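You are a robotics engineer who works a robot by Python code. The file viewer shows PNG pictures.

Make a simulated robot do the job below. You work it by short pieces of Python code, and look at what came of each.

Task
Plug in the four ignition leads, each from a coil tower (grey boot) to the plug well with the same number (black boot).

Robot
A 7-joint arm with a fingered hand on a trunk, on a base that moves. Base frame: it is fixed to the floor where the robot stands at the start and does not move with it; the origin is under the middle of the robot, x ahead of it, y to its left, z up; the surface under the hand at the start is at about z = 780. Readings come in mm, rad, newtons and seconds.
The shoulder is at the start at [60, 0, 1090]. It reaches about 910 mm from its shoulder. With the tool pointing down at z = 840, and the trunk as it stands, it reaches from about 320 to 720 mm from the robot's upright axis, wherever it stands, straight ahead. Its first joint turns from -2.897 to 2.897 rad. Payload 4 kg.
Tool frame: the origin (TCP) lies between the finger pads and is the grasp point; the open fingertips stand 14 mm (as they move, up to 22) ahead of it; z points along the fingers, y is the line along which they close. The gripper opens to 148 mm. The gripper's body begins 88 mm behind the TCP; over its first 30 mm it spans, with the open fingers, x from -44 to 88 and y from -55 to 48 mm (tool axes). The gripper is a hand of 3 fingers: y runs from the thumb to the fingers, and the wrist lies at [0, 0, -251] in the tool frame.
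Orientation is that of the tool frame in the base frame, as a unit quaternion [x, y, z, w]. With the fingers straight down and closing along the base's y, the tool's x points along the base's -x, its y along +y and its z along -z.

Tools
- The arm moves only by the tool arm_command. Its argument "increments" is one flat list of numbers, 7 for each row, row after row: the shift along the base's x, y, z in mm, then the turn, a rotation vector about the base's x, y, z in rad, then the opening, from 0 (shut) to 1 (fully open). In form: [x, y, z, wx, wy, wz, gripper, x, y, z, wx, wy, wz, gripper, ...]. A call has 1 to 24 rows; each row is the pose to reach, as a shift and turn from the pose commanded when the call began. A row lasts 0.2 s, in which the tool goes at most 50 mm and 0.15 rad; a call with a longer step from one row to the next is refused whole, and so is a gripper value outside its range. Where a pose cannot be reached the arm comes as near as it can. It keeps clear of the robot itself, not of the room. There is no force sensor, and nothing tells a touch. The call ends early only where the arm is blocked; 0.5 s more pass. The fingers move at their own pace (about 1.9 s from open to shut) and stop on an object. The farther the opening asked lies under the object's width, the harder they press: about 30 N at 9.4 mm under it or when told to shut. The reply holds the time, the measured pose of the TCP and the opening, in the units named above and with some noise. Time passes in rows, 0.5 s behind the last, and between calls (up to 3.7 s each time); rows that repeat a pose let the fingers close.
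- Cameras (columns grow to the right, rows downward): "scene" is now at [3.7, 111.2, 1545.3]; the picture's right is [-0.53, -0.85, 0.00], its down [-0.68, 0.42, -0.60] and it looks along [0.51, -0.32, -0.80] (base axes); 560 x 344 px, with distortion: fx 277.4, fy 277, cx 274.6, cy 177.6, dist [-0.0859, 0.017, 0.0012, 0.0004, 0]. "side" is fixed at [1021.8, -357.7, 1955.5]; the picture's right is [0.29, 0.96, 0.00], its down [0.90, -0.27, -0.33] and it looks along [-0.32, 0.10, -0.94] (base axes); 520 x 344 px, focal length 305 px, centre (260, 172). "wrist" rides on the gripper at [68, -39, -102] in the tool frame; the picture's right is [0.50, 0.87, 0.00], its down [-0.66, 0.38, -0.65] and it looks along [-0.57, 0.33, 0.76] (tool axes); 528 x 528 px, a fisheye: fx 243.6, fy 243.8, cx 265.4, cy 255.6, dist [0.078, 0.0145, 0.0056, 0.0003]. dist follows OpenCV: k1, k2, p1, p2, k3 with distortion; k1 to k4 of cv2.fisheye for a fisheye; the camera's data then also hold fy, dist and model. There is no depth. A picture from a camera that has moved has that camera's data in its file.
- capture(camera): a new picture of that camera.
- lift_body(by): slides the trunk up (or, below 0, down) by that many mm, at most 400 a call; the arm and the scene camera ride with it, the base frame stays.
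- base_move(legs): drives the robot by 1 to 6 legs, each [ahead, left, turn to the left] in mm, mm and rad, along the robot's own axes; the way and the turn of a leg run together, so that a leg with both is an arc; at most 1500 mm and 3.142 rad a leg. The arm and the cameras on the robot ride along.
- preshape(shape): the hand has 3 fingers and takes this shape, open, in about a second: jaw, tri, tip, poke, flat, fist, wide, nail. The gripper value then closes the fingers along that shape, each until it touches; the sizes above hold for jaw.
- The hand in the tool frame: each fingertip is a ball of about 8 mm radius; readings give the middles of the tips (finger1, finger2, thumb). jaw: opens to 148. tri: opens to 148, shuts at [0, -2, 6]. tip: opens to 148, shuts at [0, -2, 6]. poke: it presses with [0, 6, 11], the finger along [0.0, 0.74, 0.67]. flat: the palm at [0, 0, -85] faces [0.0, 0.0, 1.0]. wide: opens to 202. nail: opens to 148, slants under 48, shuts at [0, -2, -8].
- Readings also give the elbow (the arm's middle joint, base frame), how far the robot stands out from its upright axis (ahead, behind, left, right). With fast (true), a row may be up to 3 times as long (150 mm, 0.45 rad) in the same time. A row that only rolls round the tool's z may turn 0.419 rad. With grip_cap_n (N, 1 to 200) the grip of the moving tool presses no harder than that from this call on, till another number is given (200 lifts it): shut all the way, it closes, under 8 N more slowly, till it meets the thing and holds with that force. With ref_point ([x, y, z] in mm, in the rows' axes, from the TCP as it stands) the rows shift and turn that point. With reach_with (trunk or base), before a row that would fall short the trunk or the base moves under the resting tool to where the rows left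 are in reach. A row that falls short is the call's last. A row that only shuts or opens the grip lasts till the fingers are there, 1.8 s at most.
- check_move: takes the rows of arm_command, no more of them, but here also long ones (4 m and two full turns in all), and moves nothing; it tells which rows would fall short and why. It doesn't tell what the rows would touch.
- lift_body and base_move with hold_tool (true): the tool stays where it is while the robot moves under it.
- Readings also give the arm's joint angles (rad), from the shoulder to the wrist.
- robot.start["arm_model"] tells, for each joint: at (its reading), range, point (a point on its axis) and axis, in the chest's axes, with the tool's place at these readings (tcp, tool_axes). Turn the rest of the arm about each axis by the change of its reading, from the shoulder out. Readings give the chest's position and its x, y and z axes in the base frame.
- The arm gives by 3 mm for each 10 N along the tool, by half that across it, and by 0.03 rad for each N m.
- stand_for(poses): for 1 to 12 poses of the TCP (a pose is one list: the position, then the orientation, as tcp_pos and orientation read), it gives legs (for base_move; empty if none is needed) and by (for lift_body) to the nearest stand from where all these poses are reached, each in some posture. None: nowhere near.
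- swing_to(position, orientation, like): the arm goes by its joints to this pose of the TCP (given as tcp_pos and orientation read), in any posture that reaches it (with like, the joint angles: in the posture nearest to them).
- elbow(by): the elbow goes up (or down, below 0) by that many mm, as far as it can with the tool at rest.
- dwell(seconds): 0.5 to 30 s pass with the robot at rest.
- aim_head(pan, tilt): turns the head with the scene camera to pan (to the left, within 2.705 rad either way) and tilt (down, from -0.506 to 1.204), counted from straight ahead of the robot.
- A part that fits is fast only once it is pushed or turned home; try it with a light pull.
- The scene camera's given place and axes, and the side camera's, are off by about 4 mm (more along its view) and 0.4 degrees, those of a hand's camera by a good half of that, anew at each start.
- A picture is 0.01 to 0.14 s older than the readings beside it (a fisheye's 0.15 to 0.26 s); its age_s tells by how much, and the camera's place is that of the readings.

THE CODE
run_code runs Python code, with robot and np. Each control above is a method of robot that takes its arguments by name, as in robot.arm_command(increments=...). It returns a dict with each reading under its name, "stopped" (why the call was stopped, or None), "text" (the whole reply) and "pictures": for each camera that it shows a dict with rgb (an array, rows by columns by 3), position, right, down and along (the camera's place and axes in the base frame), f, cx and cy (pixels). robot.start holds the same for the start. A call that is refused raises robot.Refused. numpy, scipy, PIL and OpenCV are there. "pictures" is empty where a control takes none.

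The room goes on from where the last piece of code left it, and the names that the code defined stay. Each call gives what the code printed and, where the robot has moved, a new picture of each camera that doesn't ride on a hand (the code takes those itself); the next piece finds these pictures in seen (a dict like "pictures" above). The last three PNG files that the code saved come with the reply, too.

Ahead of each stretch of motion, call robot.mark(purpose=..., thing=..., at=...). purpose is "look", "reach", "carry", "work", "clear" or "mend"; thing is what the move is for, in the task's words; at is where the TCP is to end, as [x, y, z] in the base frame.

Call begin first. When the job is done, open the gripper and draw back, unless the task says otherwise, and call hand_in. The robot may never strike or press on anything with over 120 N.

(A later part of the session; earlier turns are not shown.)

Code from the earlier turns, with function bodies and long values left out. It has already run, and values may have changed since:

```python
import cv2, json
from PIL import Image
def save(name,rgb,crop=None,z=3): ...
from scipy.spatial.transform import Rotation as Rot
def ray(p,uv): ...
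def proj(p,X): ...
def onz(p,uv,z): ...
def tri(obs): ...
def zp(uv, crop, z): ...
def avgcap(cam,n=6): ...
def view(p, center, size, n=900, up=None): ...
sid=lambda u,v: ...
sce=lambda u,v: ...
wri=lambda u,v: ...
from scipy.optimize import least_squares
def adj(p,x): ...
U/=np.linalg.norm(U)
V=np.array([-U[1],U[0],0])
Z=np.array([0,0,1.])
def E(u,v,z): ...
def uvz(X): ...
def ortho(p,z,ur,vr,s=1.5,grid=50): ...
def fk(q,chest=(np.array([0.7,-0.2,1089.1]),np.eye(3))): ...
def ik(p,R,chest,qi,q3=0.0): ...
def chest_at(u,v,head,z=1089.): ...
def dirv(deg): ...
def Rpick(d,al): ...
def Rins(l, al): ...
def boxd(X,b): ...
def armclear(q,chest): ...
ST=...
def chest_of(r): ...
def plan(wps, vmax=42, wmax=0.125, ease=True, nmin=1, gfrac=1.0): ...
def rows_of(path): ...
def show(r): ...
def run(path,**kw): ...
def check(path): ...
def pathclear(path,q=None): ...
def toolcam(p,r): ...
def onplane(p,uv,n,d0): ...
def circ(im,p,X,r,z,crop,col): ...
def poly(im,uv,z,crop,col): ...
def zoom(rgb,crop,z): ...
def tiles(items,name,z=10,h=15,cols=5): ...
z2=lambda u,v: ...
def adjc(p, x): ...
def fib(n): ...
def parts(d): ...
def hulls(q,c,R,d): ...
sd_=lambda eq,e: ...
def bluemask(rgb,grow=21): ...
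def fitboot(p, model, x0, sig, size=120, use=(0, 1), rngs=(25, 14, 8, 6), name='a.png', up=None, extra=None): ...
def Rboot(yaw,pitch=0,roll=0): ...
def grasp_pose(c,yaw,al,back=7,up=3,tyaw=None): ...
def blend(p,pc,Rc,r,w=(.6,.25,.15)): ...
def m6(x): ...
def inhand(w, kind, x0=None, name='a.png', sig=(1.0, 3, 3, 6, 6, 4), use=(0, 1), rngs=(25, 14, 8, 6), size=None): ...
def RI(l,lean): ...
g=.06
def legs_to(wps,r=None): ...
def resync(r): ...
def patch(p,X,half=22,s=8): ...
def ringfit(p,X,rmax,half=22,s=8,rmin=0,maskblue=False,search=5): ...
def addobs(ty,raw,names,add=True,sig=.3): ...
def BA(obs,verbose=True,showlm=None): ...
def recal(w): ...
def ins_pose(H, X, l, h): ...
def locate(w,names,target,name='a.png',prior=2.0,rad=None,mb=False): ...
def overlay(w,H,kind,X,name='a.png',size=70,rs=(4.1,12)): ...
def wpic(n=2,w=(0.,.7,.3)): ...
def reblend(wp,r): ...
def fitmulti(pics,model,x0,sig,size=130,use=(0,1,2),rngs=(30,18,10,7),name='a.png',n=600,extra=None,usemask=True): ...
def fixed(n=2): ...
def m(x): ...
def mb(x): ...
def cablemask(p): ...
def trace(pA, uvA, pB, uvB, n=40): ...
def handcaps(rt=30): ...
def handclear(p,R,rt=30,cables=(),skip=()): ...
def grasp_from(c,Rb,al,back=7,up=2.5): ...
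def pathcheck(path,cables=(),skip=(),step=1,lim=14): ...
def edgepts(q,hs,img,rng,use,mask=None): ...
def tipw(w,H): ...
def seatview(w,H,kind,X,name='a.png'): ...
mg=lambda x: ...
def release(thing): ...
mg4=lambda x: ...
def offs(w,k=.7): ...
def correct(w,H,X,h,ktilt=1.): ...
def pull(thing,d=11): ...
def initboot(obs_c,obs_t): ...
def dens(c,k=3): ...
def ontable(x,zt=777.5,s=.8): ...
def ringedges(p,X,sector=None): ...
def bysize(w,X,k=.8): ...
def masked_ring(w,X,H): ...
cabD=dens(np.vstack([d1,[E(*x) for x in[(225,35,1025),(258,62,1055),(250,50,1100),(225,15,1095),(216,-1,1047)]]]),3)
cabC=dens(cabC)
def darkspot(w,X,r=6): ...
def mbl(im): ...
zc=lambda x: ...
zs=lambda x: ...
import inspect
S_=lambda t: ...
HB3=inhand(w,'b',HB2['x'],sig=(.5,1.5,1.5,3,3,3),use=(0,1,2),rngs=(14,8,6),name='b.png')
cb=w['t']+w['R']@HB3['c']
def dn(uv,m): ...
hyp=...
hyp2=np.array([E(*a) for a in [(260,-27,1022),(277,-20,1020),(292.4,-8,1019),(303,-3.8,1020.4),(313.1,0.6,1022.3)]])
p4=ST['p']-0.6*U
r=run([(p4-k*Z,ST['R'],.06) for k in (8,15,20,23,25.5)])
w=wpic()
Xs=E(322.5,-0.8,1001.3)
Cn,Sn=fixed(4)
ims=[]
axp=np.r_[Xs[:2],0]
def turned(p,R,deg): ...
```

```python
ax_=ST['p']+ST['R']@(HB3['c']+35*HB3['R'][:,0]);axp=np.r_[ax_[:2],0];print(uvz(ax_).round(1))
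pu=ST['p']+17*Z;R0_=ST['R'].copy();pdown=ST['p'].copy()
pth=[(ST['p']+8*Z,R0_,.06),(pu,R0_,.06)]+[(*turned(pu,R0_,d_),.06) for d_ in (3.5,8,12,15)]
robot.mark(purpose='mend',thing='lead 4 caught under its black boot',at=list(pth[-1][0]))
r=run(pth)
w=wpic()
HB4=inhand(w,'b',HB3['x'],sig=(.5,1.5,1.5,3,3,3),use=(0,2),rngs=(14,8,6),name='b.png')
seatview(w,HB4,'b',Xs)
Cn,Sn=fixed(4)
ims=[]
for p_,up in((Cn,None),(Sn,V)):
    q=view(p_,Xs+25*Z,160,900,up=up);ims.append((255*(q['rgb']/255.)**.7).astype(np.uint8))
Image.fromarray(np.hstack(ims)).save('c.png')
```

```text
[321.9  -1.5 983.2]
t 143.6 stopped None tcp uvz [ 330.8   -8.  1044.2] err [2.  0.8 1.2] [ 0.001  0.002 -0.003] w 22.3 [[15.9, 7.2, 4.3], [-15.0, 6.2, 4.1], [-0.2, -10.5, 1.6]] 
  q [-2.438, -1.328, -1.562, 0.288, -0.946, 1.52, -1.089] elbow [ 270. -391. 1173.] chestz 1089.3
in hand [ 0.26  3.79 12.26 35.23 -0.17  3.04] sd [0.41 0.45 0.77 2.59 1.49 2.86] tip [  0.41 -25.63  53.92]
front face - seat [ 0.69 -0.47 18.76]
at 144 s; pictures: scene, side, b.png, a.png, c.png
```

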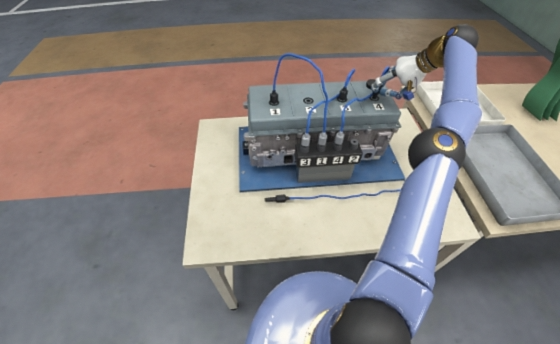

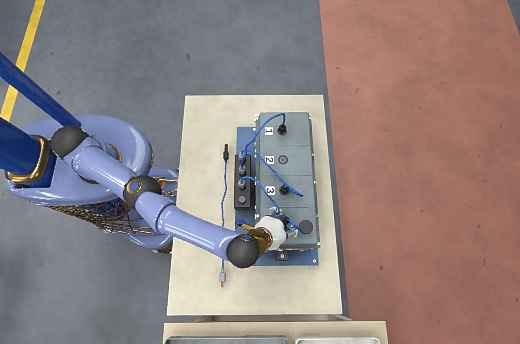

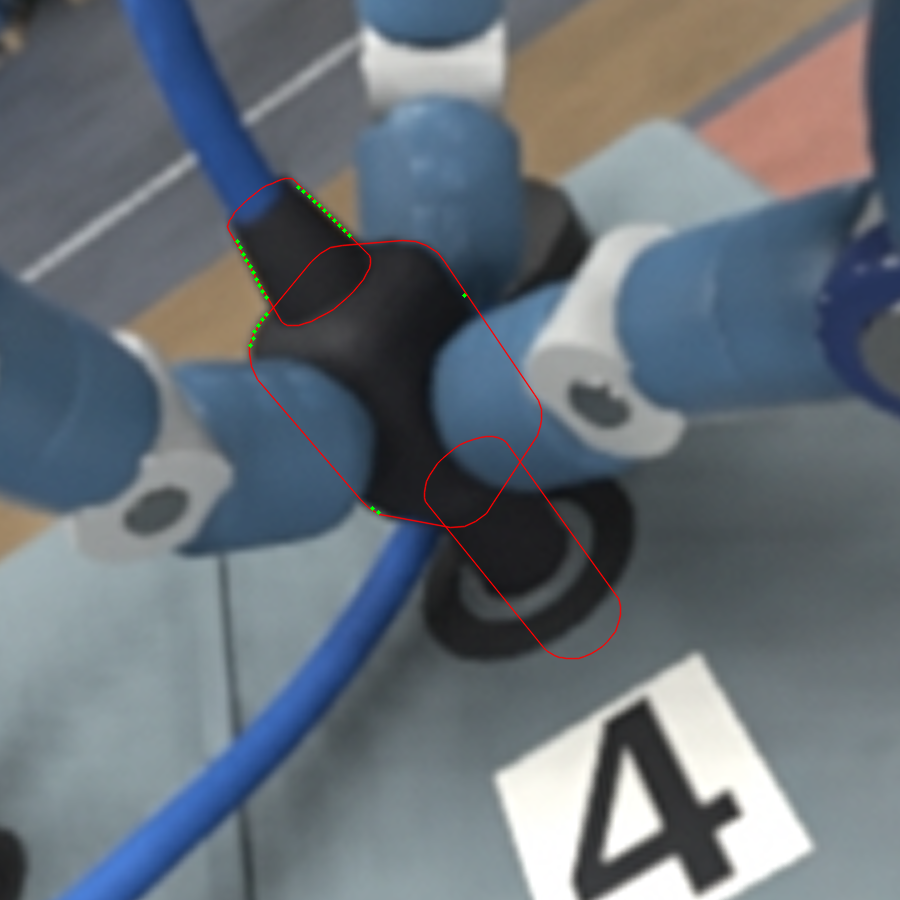

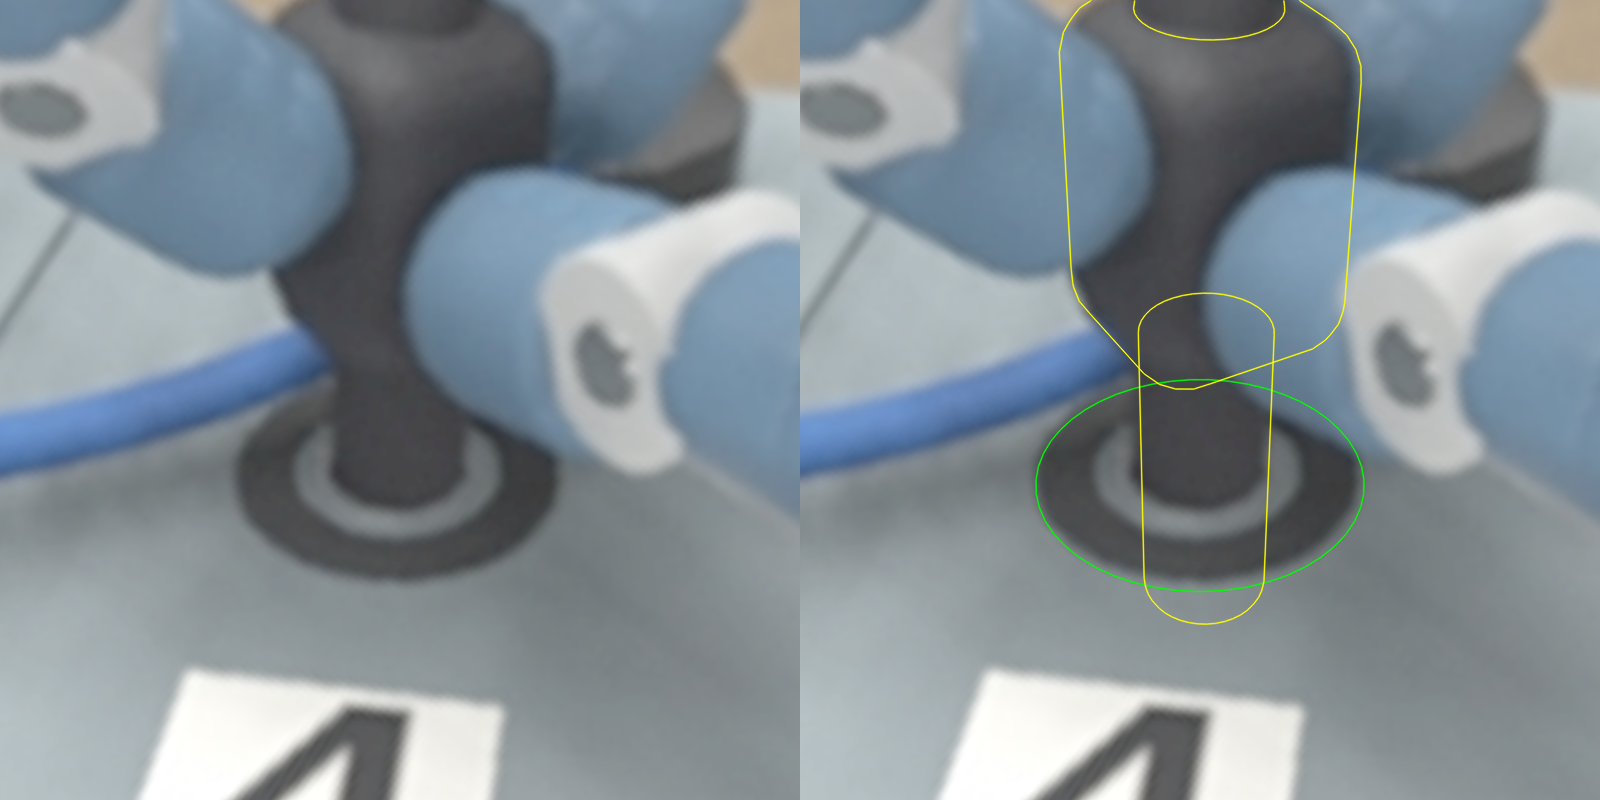

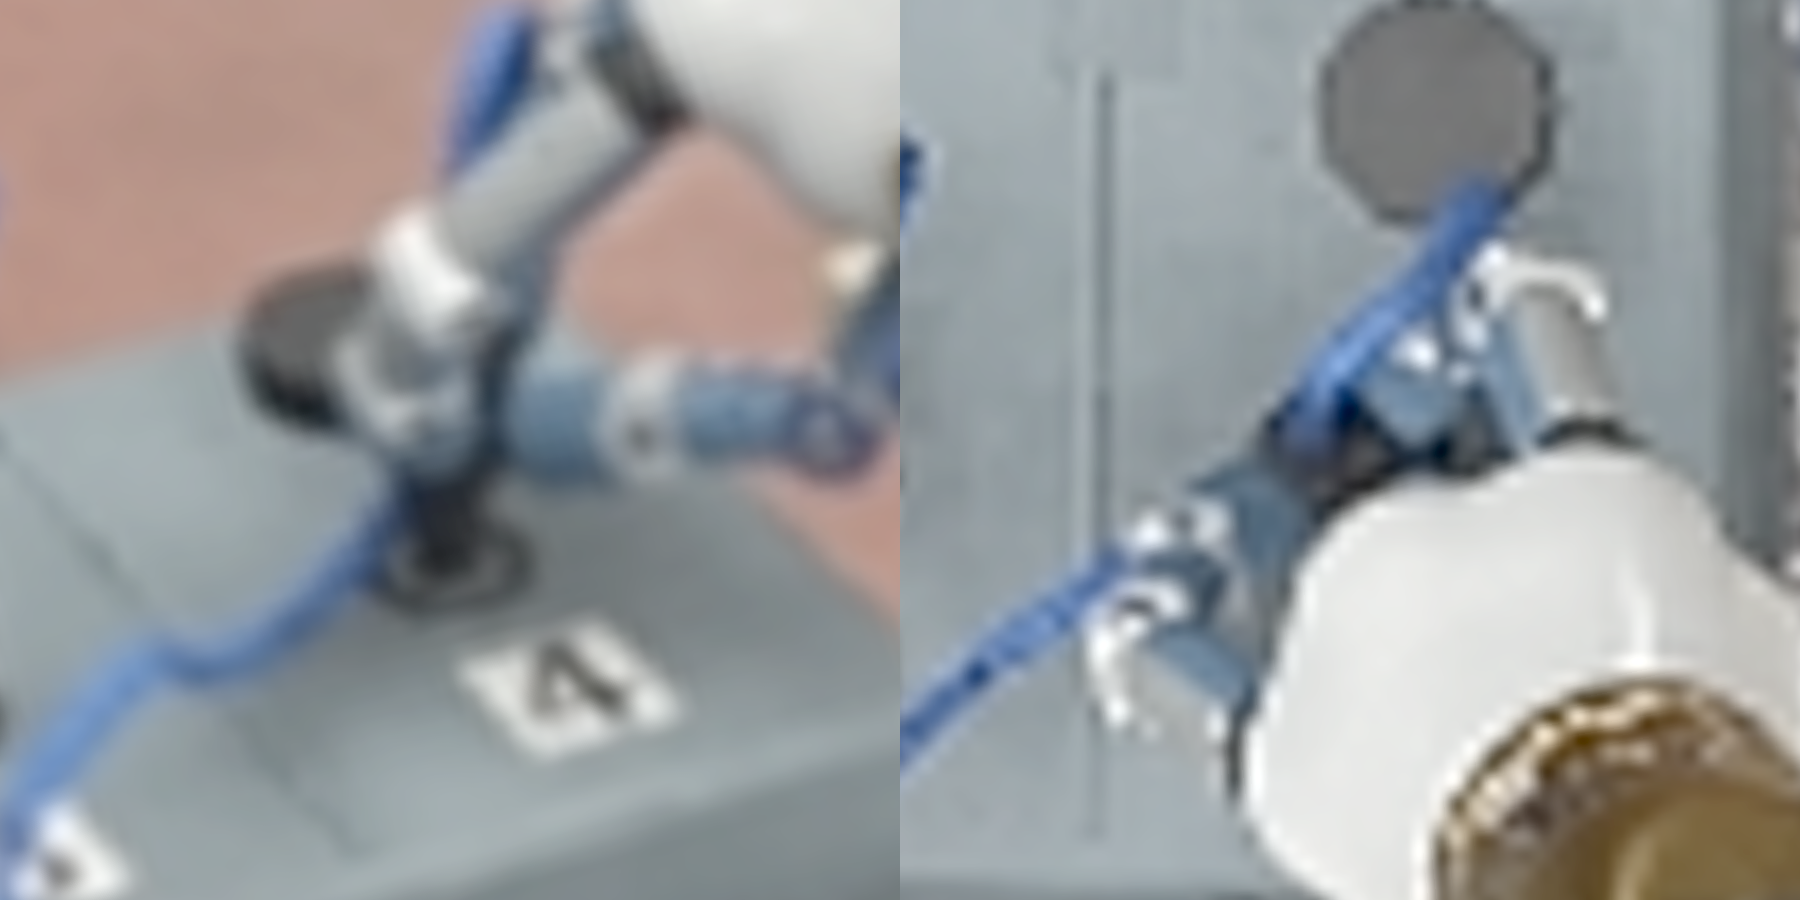

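```python
w=wpic(4);Cn,Sn=fixed(6)
Xr=masked_ring(w,Xs,HB4);print(uvz(Xr).round(2));Xr=bysize(w,Xr,1.);print(uvz(Xr).round(2))
qq=[view(Cn,Xs+15*Z-25*U,130,780),view(Sn,Xs+15*Z-25*U,130,780,up=V),view(w,Xs+15*Z-25*U,130,780)]
ims=[];t_=np.linspace(0,2*np.pi,60)[:,None];cir=np.cos(t_)*U+np.sin(t_)*V
for q in qq:
    im=(255*(q['rgb']/255.)**.7).astype(np.uint8).copy()
    for rr in(6.55,16.6):poly(im,proj(q,Xr+rr*cir),1,(0,0),(0,255,0))
    ims.append(im)
Image.fromarray(np.hstack(ims)).save('a.png')
bl=[np.clip((q['rgb'][...,2].astype(float)-q['rgb'][...,0])/(q['rgb'].astype(float).sum(2)+30)*700,0,255).astype(np.uint8) for q in qq]
Image.fromarray(np.hstack(bl)).save('b.png')
```

```text
[13.73 -0.5   1.19] 54
[ 322.      0.39 1001.3 ]
ring [13.78 -0.01  0.02] 53 depth change -1.71
[ 322.2    -0.88 1002.39]
at 144 s; pictures: none, as the robot has not moved
```

View /tmp/a.png

```text
The path /tmp/a.png does not exist. Please provide a valid path.
```

```python
import os;print(os.getcwd(),[f for f in os.listdir('.') if f.endswith('png')])
Image.fromarray(np.hstack(ims)).resize((1950,650),Image.LANCZOS).save('a.png')
Image.fromarray(np.hstack(bl)).resize((1950,650),Image.LANCZOS).save('b.png')
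```

```text
/workdir/runs/start0 ['wrist.png', 'a.png', 'c.png', 'scene.png', 'r0.png', 'r30.png', 'r-30.png', 'side.png', 'b.png']
at 144 s; pictures: a.png, b.png
```

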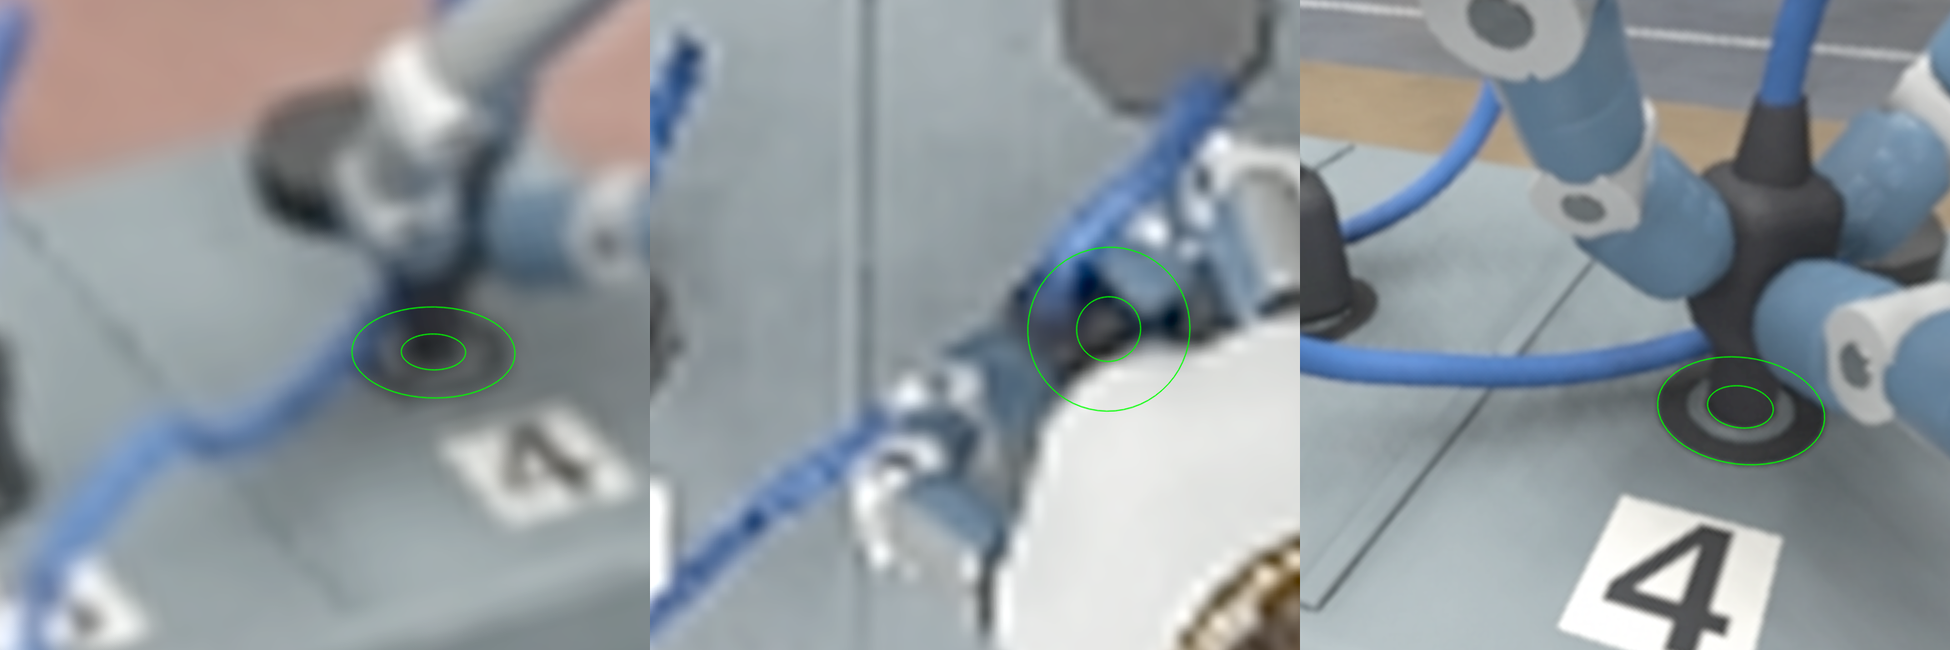

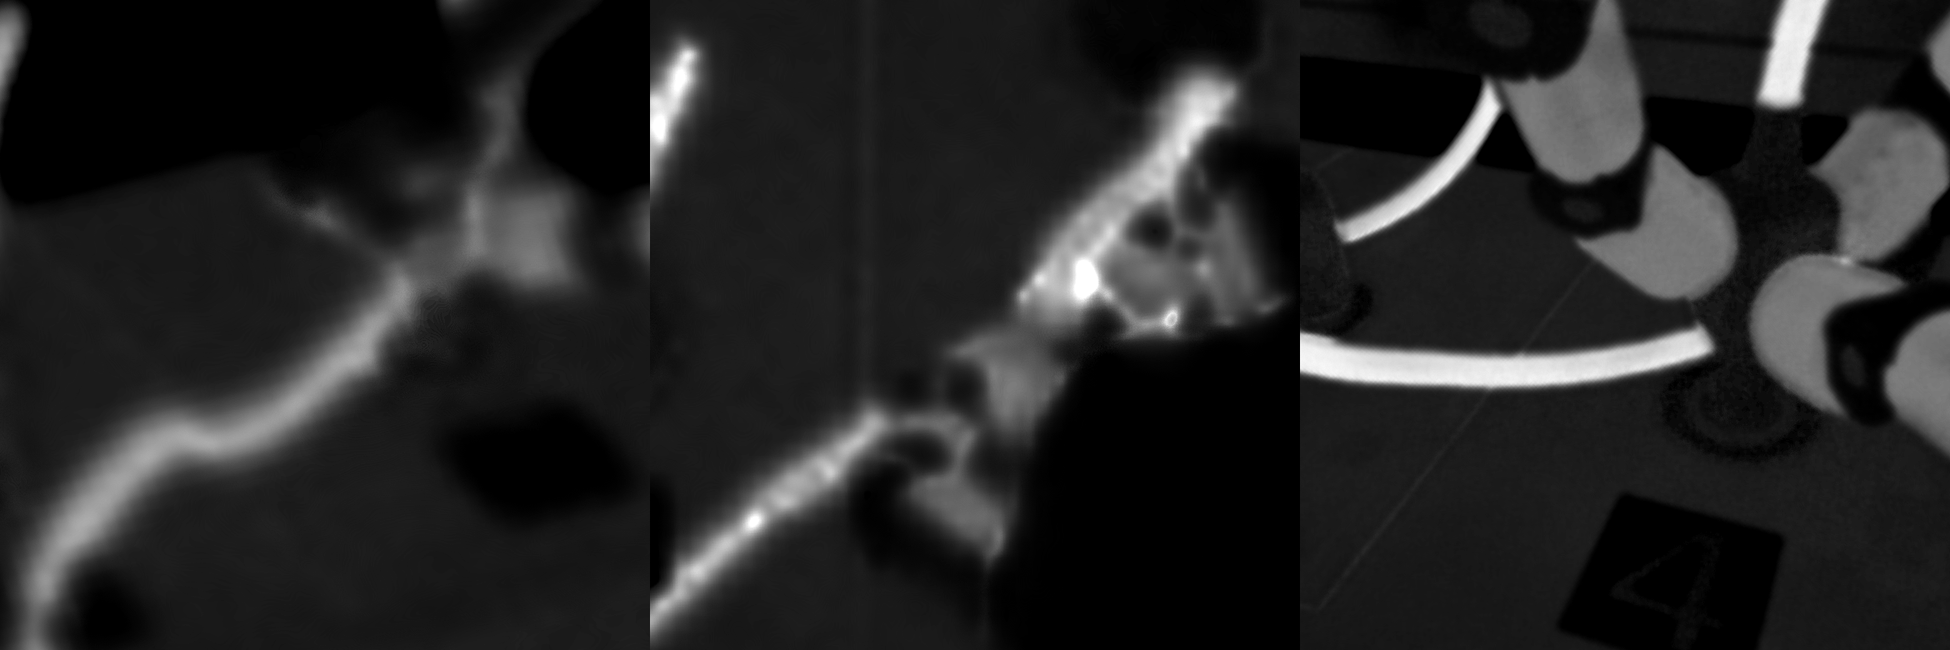

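```python
pts=[np.array([(185,435),(225,444),(260,430),(300,398),(340,362),(370,325),(398,285)],float)-[0,5],
 np.array([(10,607),(50,568),(103,520),(160,480),(215,432),(228,420)],float),
 np.array([(0,352),(60,363),(130,369),(200,371),(270,367),(330,358),(380,347),(405,340),(545,261)],float)]
ss=np.linspace(-1,1,300)
def curve(x):
    a=ss*65
    d0=dirv(38);n0=dirv(128)
    return E(290,-8,0)*[1,1,0]+a[:,None]*d0+np.polyval(x[:5],ss)[:,None]*n0+np.polyval(x[5:],ss)[:,None]*Z
def res(x):
    c=curve(x);out=[]
    for q,p_,s_ in zip(qq,pts,(4,4,1.5)):
        uv=proj(q,c);out+= [np.linalg.norm(uv-a*1.2,axis=1).min()/s_ for a in p_]
    return np.r_[out,x[0]/4,x[1]/6,x[5]/6,x[6]/6]
for init in (0,6,-6):
    s=least_squares(res,[0,0,0,0,init,0,0,15,0,1015-.7*init],diff_step=1e-3,x_scale=1.)
    c=curve(s.x);dd=np.linalg.norm((c-Xr)[:,:2],axis=1);i=dd.argmin()
    print(round(s.cost,2),'min dist',dd.min().round(1),uvz(c[i]).round(1),[tuple(uvz(a).round(0)) for a in c[::50]])
```

```text
46.77 min dist 10.1 [ 315.3    6.5 1012.7] [(np.float64(243.0), np.float64(-54.0), np.float64(1043.0)), (np.float64(257.0), np.float64(-36.0), np.float64(1022.0)), (np.float64(274.0), np.float64(-23.0), np.float64(1014.0)), (np.float64(292.0), np.float64(-11.0), np.float64(1012.0)), (np.float64(310.0), np.float64(2.0), np.float64(1012.0)), (np.float64(326.0), np.float64(17.0), np.float64(1015.0))]
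43.77 min dist 10.5 [ 316.5    7.9 1013.5] [(np.float64(243.0), np.float64(-54.0), np.float64(1041.0)), (np.float64(258.0), np.float64(-37.0), np.float64(1023.0)), (np.float64(274.0), np.float64(-22.0), np.float64(1013.0)), (np.float64(291.0), np.float64(-9.0), np.float64(1010.0)), (np.float64(309.0), np.float64(3.0), np.float64(1011.0)), (np.float64(328.0), np.float64(15.0), np.float64(1019.0))]
96.57 min dist 7.3 [ 316.8    4.  1014.3] [(np.float64(244.0), np.float64(-55.0), np.float64(1046.0)), (np.float64(255.0), np.float64(-34.0), np.float64(1020.0)), (np.float64(274.0), np.float64(-23.0), np.float64(1014.0)), (np.float64(295.0), np.float64(-13.0), np.float64(1015.0)), (np.float64(312.0), np.float64(-1.0), np.float64(1015.0)), (np.float64(326.0), np.float64(17.0), np.float64(1013.0))]
at 144 s; pictures: none, as the robot has not moved
```

```python
def sdist(uv,a):
    d=np.diff(uv,axis=0);L=(d*d).sum(1);t=np.clip(((a-uv[:-1])*d).sum(1)/L,0,1);e=a-(uv[:-1]+t[:,None]*d);i=np.argmin((e*e).sum(1))
    return np.linalg.norm(e[i])*np.sign(d[i,0]*e[i,1]-d[i,1]*e[i,0])
ss=np.linspace(-1.1,1.2,300)
def res(x):
    c=curve(x[:10]);out=[]
    for k,(q,p_,s_) in enumerate(zip(qq,pts,(4,4,1.5))):
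        uv=proj(q,c)+(x[10:12] if k==0 else x[12:14] if k==1 else 0);out+= [sdist(uv,a*1.2)/s_ for a in p_]
    return np.r_[out,x[0]/4,x[1]/6,x[5]/6,x[6]/6,x[10:]/4]
for init in (0,6):
    s=least_squares(res,[0,0,0,0,init,0,0,15,0,1015-.7*init,0,0,0,0],x_scale=1.,jac='3-point')
    c=curve(s.x[:10]);dd=np.linalg.norm((c-Xr)[:,:2],axis=1);i=dd.argmin()
    print(round(s.cost,2),'min dist',dd.min().round(1),uvz(c[i]).round(1),s.x[10:].round(1));print(np.array([uvz(a) for a in c[::33]]).round(0).tolist(),s.fun.round(1))
```

```text
2.67 min dist 10.1 [ 316.6    7.5 1013.8] [ 0.9 -0.5 -0.6 -0.8]
[[239.0, -59.0, 1045.0], [250.0, -46.0, 1031.0], [261.0, -34.0, 1021.0], [274.0, -23.0, 1014.0], [287.0, -13.0, 1011.0], [300.0, -3.0, 1011.0], [314.0, 6.0, 1013.0], [328.0, 15.0, 1019.0], [340.0, 26.0, 1030.0], [352.0, 38.0, 1048.0]] [ 0.  -0.6  0.3 -0.2  0.3  0.   0.1  0.3 -0.3 -0.6  1.1 -0.1 -0.6 -0.2  0.5 -0.2  0.1 -0.  -0.5 -0.1  0.5 -0.1  0.3  0.8  0.8  0.3  0.2 -0.1 -0.1 -0.2]
2.67 min dist 10.1 [ 316.6    7.5 1013.8] [ 0.9 -0.5 -0.6 -0.8]
[[239.0, -59.0, 1045.0], [250.0, -46.0, 1031.0], [261.0, -34.0, 1021.0], [274.0, -23.0, 1014.0], [287.0, -13.0, 1011.0], [300.0, -3.0, 1011.0], [314.0, 6.0, 1013.0], [328.0, 15.0, 1019.0], [340.0, 26.0, 1030.0], [352.0, 38.0, 1048.0]] [ 0.  -0.6  0.3 -0.2  0.3  0.   0.1  0.3 -0.3 -0.6  1.1 -0.1 -0.6 -0.2  0.5 -0.2  0.1 -0.  -0.5 -0.1  0.5 -0.1  0.3  0.8  0.8  0.3  0.2 -0.1 -0.1 -0.2]
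at 144 s; pictures: none, as the robot has not moved
```

```python
from scipy.optimize import minimize
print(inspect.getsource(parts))
obsA=np.array([uvz(a) for a in c[::20]])
def segd(P,a,b):
    d=b-a;t=np.clip(((P-a)@d)/(d@d),0,1);return np.linalg.norm(P-a-t[...,None]*d,axis=-1)
class Rod:
    def __init__(s,P0,t0,P1,t1,L=425,N=40,Lg=200,CA=.77):
        s.P0,s.t0,s.P1,s.t1,s.L,s.N,s.Lg,s.CA=np.array(P0,float),np.array(t0,float),np.array(P1,float),np.array(t1,float),L,N,Lg,CA;s.caps=[];s.zc=1005.8;s.phi=0;s.ref=0;s.k=2e-3
    def geo(s,x):
        T=x.reshape(x.shape[0],s.N,3);nr=np.linalg.norm(T,axis=2,keepdims=True);T=T/nr
        P=s.P0+np.cumsum(T,1)*s.L/s.N;B=len(T)
        TT=np.concatenate([np.tile(s.t0,(B,1,1)),T,np.tile(s.t1,(B,1,1))],1)
        n=np.tile(np.array([1.,0,0]),(B,1))
        for i in range(s.N+1):
            a,b=TT[:,i],TT[:,i+1];n=n-(a+b)*((n*b).sum(1)/(1+(a*b).sum(1)))[:,None]
        az=np.arctan2(n[:,1],n[:,0]);az=s.ref+(az-s.ref+np.pi)%(2*np.pi)-np.pi
        return P,TT,az,nr
    def en(s,x):
        P,TT,az,nr=s.geo(x);l=s.L/s.N;wl=np.ones(s.N+1)/l;wl[[0,-1]]=2/l
        e=.5*((np.diff(TT,axis=1)**2).sum(2)*wl).sum(1)+.5*s.CA/s.L*(az-s.phi)**2+P[...,2].sum(1)*l/s.Lg**3+.5*s.k*((P[:,-1]-s.P1)**2).sum(1)+.05*((nr-1)**2).sum((1,2))
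        Q=np.concatenate([P[:,:-4],(P[:,:-4]+P[:,1:-3])/2],1)
        e+=.5*s.k*(np.maximum(0,s.zc-Q[...,2])**2*(Q[...,1]>-82)).sum(1)
        for a,b,r_ in s.caps:e+=.5*s.k*(np.maximum(0,r_+3.5-segd(Q,a,b))**2).sum(1)
        return e*1e3
    def solve(s,x,it=400):
        n=len(x);I=np.eye(n)*1e-5
        def fg(x):
            e=s.en(np.vstack([x,x+I,x-I]));return e[0],(e[1:n+1]-e[n+1:])/2e-5
        o=minimize(fg,x,jac=True,method='BFGS',options=dict(maxiter=it,gtol=2e-3));P,TT,az,_=s.geo(o.x[None]);s.ref=az[0];s.P=np.vstack([s.P0,P[0]]);s.tw=np.degrees(az[0]-s.phi);return o.x
def fingcaps(l,zc,ax=(322.2,-.9)):
    p,R=ins_pose(HB4,E(ax[0],ax[1],zc-51),l,0)
    return [(uvz(p+R@a),uvz(p+R@b),rad) for nm,a,b,rad in handcaps(17) if nm in('f1','f2','th')]
guess=np.array([(180.6,-140,996),(185,-132,1035),(210,-95,1058),(239,-59,1045),(261,-34,1021),(287,-13,1011),(314,7,1013),(340,26,1030),(358,47,1068),(350,33,1105),(330,9,1105),(322.2,-.9,1067)],float)
gd=dn(guess,400);print('len',np.linalg.norm(np.diff(gd,axis=0),axis=1).sum())
T0=np.diff(dn(gd,41),axis=0);T0/=np.linalg.norm(T0,axis=1)[:,None]
import time;t_0=time.time()
zc0=uvz(w['t']+w['R']@HB4['c'])[2];print(zc0)
def setup(Lg,CA,l,turn,zc=zc0,L=425):
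    rd=Rod((180.6,-140,950.4+16.5+29.5),(0,0,1),(322.2,-.9,zc+29.5),(0,0,-1),L=L,Lg=Lg,CA=CA)
    rd.caps=[(np.array([322.2,-.9,990]),np.array([322.2,-.9,zc]),6.55),(np.array([322.2,-.9,zc-8]),np.array([322.2,-.9,zc+8]),11)]+fingcaps(l,zc)
    rd.ref=np.radians(270);rd.phi=np.radians(270+360-(433-turn));return rd
def report(rd):
    Pd=dn(rd.P,300);k=Pd[:,2]<1035;k[:100]=False;d=np.hypot(Pd[k,0]-322.2,Pd[k,1]+.9);far=Pd[np.argmax(Pd[:,1])]
    return 'tw %.0f mind %.1f z %.1f far %s top %.0f misfit %.1f'%(rd.tw,d.min(),Pd[k][d.argmin(),2],far.round(0),Pd[:,2].max(),np.sqrt(np.mean([np.linalg.norm(Pd-a,axis=1).min()**2 for a in obsA])))
SOL={}
for Lg,CA in((200,.77),(130,.77),(200,2.),(200,.3)):
    rd=setup(Lg,CA,312,0);x=rd.solve(T0.ravel());SOL[Lg,CA]=x;print(Lg,CA,report(rd),round(time.time()-t_0))
```

```text
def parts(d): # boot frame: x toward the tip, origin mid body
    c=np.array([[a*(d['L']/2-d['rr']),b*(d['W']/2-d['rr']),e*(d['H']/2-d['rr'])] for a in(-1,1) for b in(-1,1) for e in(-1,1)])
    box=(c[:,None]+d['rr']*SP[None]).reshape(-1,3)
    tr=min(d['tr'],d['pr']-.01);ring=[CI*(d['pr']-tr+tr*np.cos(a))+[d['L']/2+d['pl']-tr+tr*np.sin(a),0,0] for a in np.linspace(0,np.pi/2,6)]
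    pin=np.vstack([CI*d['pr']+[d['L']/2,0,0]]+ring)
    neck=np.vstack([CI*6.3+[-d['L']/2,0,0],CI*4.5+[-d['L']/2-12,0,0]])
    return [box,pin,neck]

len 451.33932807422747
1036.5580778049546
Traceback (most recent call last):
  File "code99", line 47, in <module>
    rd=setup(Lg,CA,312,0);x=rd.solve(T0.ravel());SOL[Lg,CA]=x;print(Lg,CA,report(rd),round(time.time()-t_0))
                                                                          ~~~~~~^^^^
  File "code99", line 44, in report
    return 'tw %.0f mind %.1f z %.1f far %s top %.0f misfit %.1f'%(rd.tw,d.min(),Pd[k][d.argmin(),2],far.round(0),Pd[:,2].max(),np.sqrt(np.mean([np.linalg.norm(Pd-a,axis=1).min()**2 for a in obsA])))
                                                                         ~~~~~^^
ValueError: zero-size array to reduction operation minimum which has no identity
at 144 s; pictures: none, as the robot has not moved
```

```python
print(rd.P[::3].round(0).tolist(),rd.tw)
def solve2(s,x,it=150,mx=.06):
    n=len(x);I=np.eye(n)*1e-5
    def fg(x):
        e=s.en(np.vstack([x,x+I,x-I]));return e[0],(e[1:n+1]-e[n+1:])/2e-5
    for k in range(it//25):
        o=minimize(fg,x,jac=True,method='L-BFGS-B',bounds=list(zip(x-mx,x+mx)),options=dict(maxiter=60,maxcor=40));d=np.abs(o.x-x).max();x=o.x
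        P,TT,az,_=s.geo(x[None]);s.ref=az[0]
        if d<2e-3:break
    s.P=np.vstack([s.P0,P[0]]);s.tw=np.degrees(az[0]-s.phi);s.it=k;return x
def report(rd):
    Pd=dn(rd.P,300);k=Pd[:,2]<1050;k[:100]=False;k[250:]=False;far=Pd[np.argmax(Pd[:,1])]
    if not k.any():return 'no low strand; top %.0f'%Pd[:,2].max()
    d=np.hypot(Pd[k,0]-322.2,Pd[k,1]+.9)
    return 'tw %.0f mind %.1f z %.1f far %s top %.0f misfit %.1f it %d'%(rd.tw,d.min(),Pd[k][d.argmin(),2],far.round(0),Pd[:,2].max(),np.sqrt(np.mean([np.linalg.norm(Pd-a,axis=1).min()**2 for a in obsA])),rd.it)
t_0=time.time()
for L,Lg,CA in((440,200,.77),(440,130,.77)):
    rd=setup(Lg,CA,312,0,L=L);x=solve2(rd,T0.ravel(),400);SOL[Lg,CA]=x;print(Lg,CA,report(rd),round(time.time()-t_0));print(rd.P[::3].round(0).tolist())
```

```text
[[181.0, -140.0, 996.0], [180.0, -140.0, 1028.0], [179.0, -138.0, 1060.0], [180.0, -134.0, 1092.0], [185.0, -127.0, 1122.0], [195.0, -116.0, 1150.0], [210.0, -100.0, 1173.0], [231.0, -81.0, 1187.0], [254.0, -60.0, 1191.0], [277.0, -40.0, 1183.0], [297.0, -23.0, 1164.0], [311.0, -11.0, 1138.0], [319.0, -4.0, 1108.0], [322.0, -1.0, 1077.0]] 69.28412351240024
200 0.77 tw 101 mind 14.3 z 1027.3 far [ 357.   62. 1078.] top 1112 misfit 16.6 it 9 7
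[[181.0, -140.0, 996.0], [190.0, -131.0, 1026.0], [211.0, -111.0, 1041.0], [233.0, -87.0, 1045.0], [255.0, -62.0, 1041.0], [275.0, -38.0, 1034.0], [296.0, -12.0, 1029.0], [316.0, 14.0, 1028.0], [336.0, 39.0, 1036.0], [352.0, 58.0, 1057.0], [358.0, 60.0, 1088.0], [348.0, 40.0, 1111.0], [332.0, 14.0, 1105.0], [323.0, -0.0, 1077.0]]
130 0.77 tw 89 mind 9.8 z 1017.1 far [ 365.   57. 1068.] top 1107 misfit 12.5 it 7 11
[[181.0, -140.0, 996.0], [191.0, -131.0, 1025.0], [212.0, -110.0, 1039.0], [235.0, -86.0, 1039.0], [257.0, -62.0, 1033.0], [278.0, -38.0, 1025.0], [299.0, -13.0, 1019.0], [320.0, 11.0, 1017.0], [341.0, 35.0, 1026.0], [359.0, 53.0, 1047.0], [365.0, 56.0, 1079.0], [354.0, 40.0, 1104.0], [335.0, 15.0, 1103.0], [323.0, -0.0, 1077.0]]
at 144 s; pictures: none, as the robot has not moved
```

```python
t_0=time.time()
for L,Lg,CA in((430,120,.77),(420,110,2.),(420,110,.3)):
    rd=setup(Lg,CA,312,0,L=L);x0_=solve2(rd,SOL[130,.77],300);print(L,Lg,CA,'now',report(rd))
    rd2=setup(Lg,CA,345,33,L=L);rd2.ref=rd.ref;xx=x0_
    for dl in(11,22,33):
        ref=rd2.ref;rd2=setup(Lg,CA,312+dl,dl,L=L);rd2.ref=ref;xx=solve2(rd2,xx,150)
    print('   l345',report(rd2))
    xx=x0_
    for turn in(45,90,135,180):
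        ref=rd.ref;rd=setup(Lg,CA,312,turn,L=L);rd.ref=ref;xx=solve2(rd,xx,200);print('   turn',turn,report(rd),round(time.time()-t_0))
```

```text
430 120 0.77 now tw 89 mind 9.7 z 1015.0 far [ 362.   54. 1062.] top 1104 misfit 12.1 it 2
   l345 tw 194 mind 80.3 z 1037.0 far [ 287.   80. 1081.] top 1116 misfit 46.6 it 5
   turn 45 tw 142 mind 58.9 z 1028.8 far [ 315.   78. 1073.] top 1111 misfit 38.0 it 7 20
   turn 90 no low strand; top 1123 25
   turn 135 no low strand; top 1144 30
   turn 180 no low strand; top 1180 35
420 110 2.0 now tw 78 mind 9.7 z 1011.6 far [ 365.   47. 1065.] top 1101 misfit 13.4 it 4
   l345 tw 71 mind 13.0 z 1015.2 far [ 338.   63. 1071.] top 1103 misfit 17.5 it 3
   turn 45 tw 42 mind 9.9 z 1012.3 far [ 362.   51. 1066.] top 1101 misfit 12.2 it 2 47
   turn 90 tw 60 mind 38.8 z 1015.7 far [ 325.   70. 1067.] top 1103 misfit 24.3 it 7 53
   turn 135 tw 86 mind 77.7 z 1026.8 far [ 276.   75. 1075.] top 1112 misfit 42.9 it 7 59
   turn 180 tw 91 mind 103.8 z 1045.7 far [ 260.   72. 1098.] top 1120 misfit 53.6 it 5 62
420 110 0.3 now tw 249 mind 87.9 z 1049.9 far [ 294.   77. 1086.] top 1112 misfit 52.4 it 11
   l345 no low strand; top 1167
   turn 45 no low strand; top 1126 88
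   turn 90 no low strand; top 1157 94
   turn 135 no low strand; top 1184 99
   turn 180 no low strand; top 1185 100
at 144 s; pictures: none, as the robot has not moved
```

```python
cabA2=np.array([E(*a) for a in dn([(180.6,-140,996),(184,-133,1035),(205,-102,1064),(239,-59,1045),(261,-34,1019),(287,-13,1007),(314,6,1006),(340,26,1020),(356,44,1058),(348,31,1093),(330,9,1092),(322.2,-.9,1057)],80)])
ax_=ST['p']+ST['R']@(HB4['c']+15*HB4['R'][:,0]);axp=np.r_[ax_[:2],0];print(uvz(ax_).round(1))
pl_=ST['p']-10*Z;Rl_=ST['R'].copy()
sweep=[(pl_+5*Z,Rl_,.24),(pl_+12*Z,Rl_,.32)]+[(*turned(pl_+13*Z,Rl_,-d_),.32) for d_ in (4,11,18.5,26,33.5,41,48.5,56,63.5,71,78.5,85,90)]
pathcheck([(pl_,Rl_,.06)]+sweep+[(*turned(pl_,Rl_,-90),.2)],(cabA2,cabC,cabD),lim=14)
print(np.array([uvz(a) for a in cabD[::len(cabD)//16]]).round(0).tolist())
```

```text
[ 321.8   -1.2 1020.3]
Traceback (most recent call last):
  File "code33", line 5, in pathcheck
    q,e=ik(p,R,ch,q,q3);hc={k:v for k,v in handclear(p,R,max(15,8+74*g),cables,skip).items() if v[0]<lim}
        ~~^^^^^^^^^^^^^
  File "code4", line 17, in ik
    s=least_squares(f,np.clip(qi,JR[:,0]+.01,JR[:,1]-.01),bounds=(JR[:,0],JR[:,1]))
  File "code4", line 15, in f
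    a,b,_=fk(q,chest)
          ~~^^^^^^^^^
  File "code4", line 12, in fk
    return C@(R@T0+t)+c,C@R@R0,np.array(pts)@C.T+c
              ~^~~
ValueError: matmul: Input operand 1 has a mismatch in its core dimension 0, with gufunc signature (n?,k),(k,m?)->(n?,m?) (size 40 is different from 3)
at 144 s; pictures: none, as the robot has not moved
```

```python
import types,builtins
print({k:(v if k!='joints' else '...') for k,v in robot.start['arm_model'].items()} if isinstance(robot.start['arm_model'],dict) else robot.start['arm_model'])
def gnames(co):
    import dis
    out={i.argval for i in dis.get_instructions(co) if i.opname=='LOAD_GLOBAL'}
    for k in co.co_consts:
        if isinstance(k,types.CodeType):out|=gnames(k)
    return out
G=globals();use={}
for nm,f_ in list(G.items()):
    if isinstance(f_,types.FunctionType) and f_.__globals__ is G:
        for a in gnames(f_.__code__):
            if a in G and not isinstance(G[a],(types.ModuleType,type)):use.setdefault(a,[]).append(nm)
print({a:b[:4] for a,b in use.items() if not isinstance(G[a],types.FunctionType)})
print({a:b[:4] for a,b in use.items() if a in('res','curve','dn','setup','report','segd','sdist','turned','solve2','fingcaps')})
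```

```text
{'at': [1.19398, 0.24679, 0.45658, 1.19276, -0.10873, 1.72508, -2.3363], 'range': [[-2.86234, 2.86234], [-1.46608, 2.05949], [-2.56563, 2.56563], [0.03491, 2.56563], [-2.86234, 2.86234], [-2.00713, 2.00713], [-3.00197, 3.00197]], 'point': [[60.0, 0.0, -161.7], [60.0, 0.0, 0.2], [69.1, -22.9, 98.1], [116.9, -100.0, 318.6], [183.8, -169.9, 370.4], [340.3, -320.6, 404.3], [340.4, -320.6, 334.3]], 'axis': [[0.0, 0.0, -1.0], [0.9298, 0.368, 0.0], [0.0899, -0.2271, 0.9697], [0.6772, 0.7279, 0.1077], [0.7119, -0.6852, 0.1542], [0.6934, 0.7206, 0.0006], [0.0007, 0.0001, -1.0]], 'slides': [False, False, False, False, False, False, False], 'tcp': [340.5, -320.6, 153.7], 'tool_axes': [[-1.0, 0.0008, -0.0007], [0.0008, 1.0, 0.0001], [0.0007, 0.0001, -1.0]]}
{'robot': ['avgcap', 'run', 'check', 'release'], 'cs': ['sid'], 'S0': ['sid'], 'cc': ['sce'], 'C0': ['sce'], 'W0': ['wri'], 'qq': ['res'], 'pts': ['res'], 'U': ['E', 'uvz', 'ortho', 'chest_at'], 'V': ['E', 'uvz', 'ortho', 'dirv'], 'Z': ['E', 'ortho', 'Rpick', 'Rins'], 'O': ['E', 'uvz', 'ortho', 'plan'], 'R0': ['fk'], 'T0': ['fk'], 'JP': ['fk'], 'JA': ['fk'], 'q0': ['fk'], 'JR': ['ik'], 'BOX': ['armclear', 'handclear'], 'ST': ['plan', 'rows_of', 'show', 'run'], 'LM': ['BA', 'addobs', 'locate'], 'CAL': ['BA', 'wpic', 'addobs', 'recal'], 'SP': ['parts'], 'CI': ['parts'], 'FIRST': ['edgepts'], 'DIM': ['m', 'm6', 'inhand', 'overlay'], 'PIN': ['grasp_pose', 'grasp_from'], 'MP': ['blend'], 'MM': ['blend'], 'OBS': ['addobs'], 'sl': ['S_'], 'g': ['pull'], 'axp': ['turned'], 'ss': ['curve'], 'HB4': ['fingcaps'], 'obsA': ['report']}
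{'curve': ['res'], 'sdist': ['res'], 'fingcaps': ['setup'], 'dn': ['report']}
at 144 s; pictures: none, as the robot has not moved
```

```python
T0=np.array(robot.start['arm_model']['tcp'],float)
print(fk(np.array(ST['r']['joint angles']),chest_of(ST['r']))[0],ST['r']['tcp_pos'],g)
pathcheck([(pl_,Rl_,.06)]+sweep+[(*turned(pl_,Rl_,-90),.2)],(cabA2,cabC,cabD),lim=14)
print(np.array([uvz(a) for a in cabD[::len(cabD)//16]]).round(0).tolist())
```

```text
[ 893.94035329 -240.59039346 1045.23688978] [894.6, -241.2, 1044.2] 0.06
0 [ 329.   -9. 1033.] [-2.35 -1.34 -1.56  0.46 -0.94  1.45 -1.03] 0.0 324 238 {'cover': (8, 'th'), 0: (6, 'f2')}
1 [ 329.   -9. 1038.] [-2.37 -1.33 -1.56  0.43 -0.94  1.47 -1.04] 0.0 322 242 {'cover': (7, 'th'), 0: (4, 'f2')}
2 [ 329.   -9. 1045.] [-2.39 -1.33 -1.56  0.38 -0.94  1.49 -1.05] 0.0 318 248 {'cover': (10, 'th'), 0: (-1, 'f2')}
3 [ 328.   -9. 1046.] [-2.29 -1.31 -1.56  0.6  -0.95  1.39 -0.9 ] 0.0 346 251 {'cover': (11, 'th'), 0: (2, 'f2')}
4 [ 327.  -10. 1046.] [-2.19 -1.3  -1.56  0.81 -0.99  1.27 -0.69] 0.0 374 254 {'cover': (11, 'th'), 0: (6, 'f2')}
5 [ 326.  -11. 1046.] [-2.13 -1.28 -1.56  0.97 -1.07  1.17 -0.47] 0.0 390 255 {'cover': (11, 'th'), 0: (11, 'f2')}
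6 [ 325.  -11. 1046.] [-2.09 -1.26 -1.56  1.08 -1.16  1.11 -0.25] 0.0 394 257 {'cover': (11, 'th')}
7 [ 323.  -11. 1046.] [-2.08 -1.25 -1.56  1.17 -1.26  1.08 -0.03] 0.0 396 258 {'cover': (11, 'th')}
8 [ 322.  -12. 1046.] [-2.07 -1.23 -1.56  1.23 -1.37  1.07  0.18] 0.0 397 259 {'cover': (11, 'th')}
9 [ 321.  -12. 1046.] [-2.08 -1.23 -1.56  1.28 -1.47  1.09  0.39] 0.0 398 258 {'cover': (11, 'th')}
10 [ 319.  -11. 1046.] [-2.11 -1.22 -1.56  1.3  -1.57  1.14  0.58] 0.0 397 253 {'cover': (11, 'th')}
11 [ 318.  -11. 1046.] [-2.14 -1.22 -1.56  1.3  -1.65  1.2   0.75] 0.0 396 246 {'cover': (11, 'th')}
12 [ 317.  -10. 1046.] [-2.19 -1.22 -1.56  1.29 -1.72  1.27  0.9 ] 0.0 388 239 {'cover': (11, 'th')}
13 [ 316.  -10. 1046.] [-2.24 -1.23 -1.56  1.25 -1.78  1.35  1.03] 0.0 373 233 {'cover': (11, 'th')}
14 [ 315.   -9. 1046.] [-2.3  -1.24 -1.56  1.21 -1.83  1.43  1.13] 0.0 358 227 {'cover': (11, 'th'), 0: (10, 'th')}
15 [ 314.   -8. 1046.] [-2.34 -1.25 -1.56  1.16 -1.86  1.48  1.2 ] 0.0 346 223 {'cover': (11, 'th'), 0: (4, 'th')}
16 [ 314.   -8. 1033.] [-2.33 -1.27 -1.56  1.18 -1.89  1.47  1.22] 0.0 343 211 {'cover': (3, 'th'), 0: (2, 'th')}
17 rows every row is in reach
fingertips at the last pose, as now bent (base frame): [[880.0, -218.0, 1036.0], [892.0, -246.0, 1035.0], [873.0, -239.0, 1027.0]]
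[[82.0, -141.0, 996.0], [83.0, -138.0, 1007.0], [84.0, -135.0, 1018.0], [85.0, -132.0, 1028.0], [87.0, -124.0, 1035.0], [89.0, -115.0, 1040.0], [93.0, -105.0, 1043.0], [100.0, -96.0, 1046.0], [111.0, -83.0, 1043.0], [123.0, -69.0, 1039.0], [136.0, -54.0, 1033.0], [150.0, -39.0, 1026.0], [165.0, -26.0, 1018.0], [180.0, -11.0, 1012.0], [192.0, -0.0, 1010.0], [211.0, 19.0, 1018.0], [250.0, 55.0, 1048.0], [249.0, 48.0, 1100.0], [222.0, 9.0, 1078.0]]
at 144 s; pictures: scene, side
```

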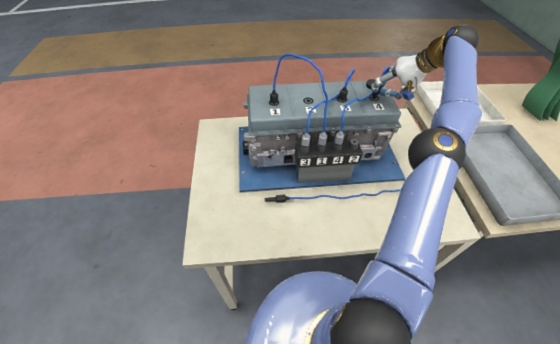

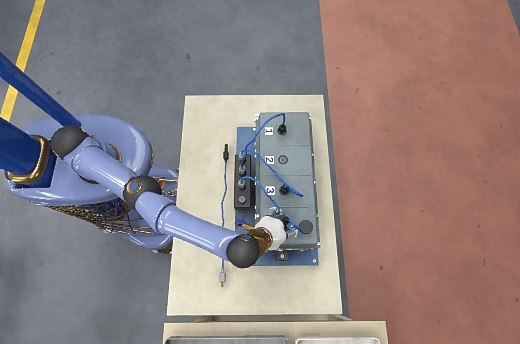

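```python
robot.mark(purpose='mend',thing='take the twist out of lead 4 at its black boot',at=list(sweep[-1][0]))
r=run([(pl_+3*Z,Rl_,.06),(pl_,Rl_,.06),(pl_,Rl_,.17)]+sweep)
w=wpic(3)
Image.fromarray(w['rgb']).resize((1056,1056),Image.LANCZOS).save('c.png')
Cn,Sn=fixed(4)
ims=[]
for p_,up in((Cn,None),(Sn,V),(w,None)):
    q=view(p_,Xs+30*Z,180,640,up=up);ims.append((255*(q['rgb']/255.)**.7).astype(np.uint8))
Image.fromarray(np.hstack(ims)).save('a.png')
```

```text
t 147.7 stopped None tcp uvz [ 315.    -6.6 1046.7] err [0.8 1.6 0.7] [ 0.002  0.002 -0.005] w 48.4 [[27.5, 15.9, 6.7], [-27.0, 15.8, 4.6], [-1.0, -31.7, 6.0]] 
  q [-2.452, -0.929, -2.154, 1.145, -1.33, 1.136, 1.204] elbow [ 244. -427. 1273.] chestz 1089.2
at 148 s; pictures: scene, side, c.png, a.png
```

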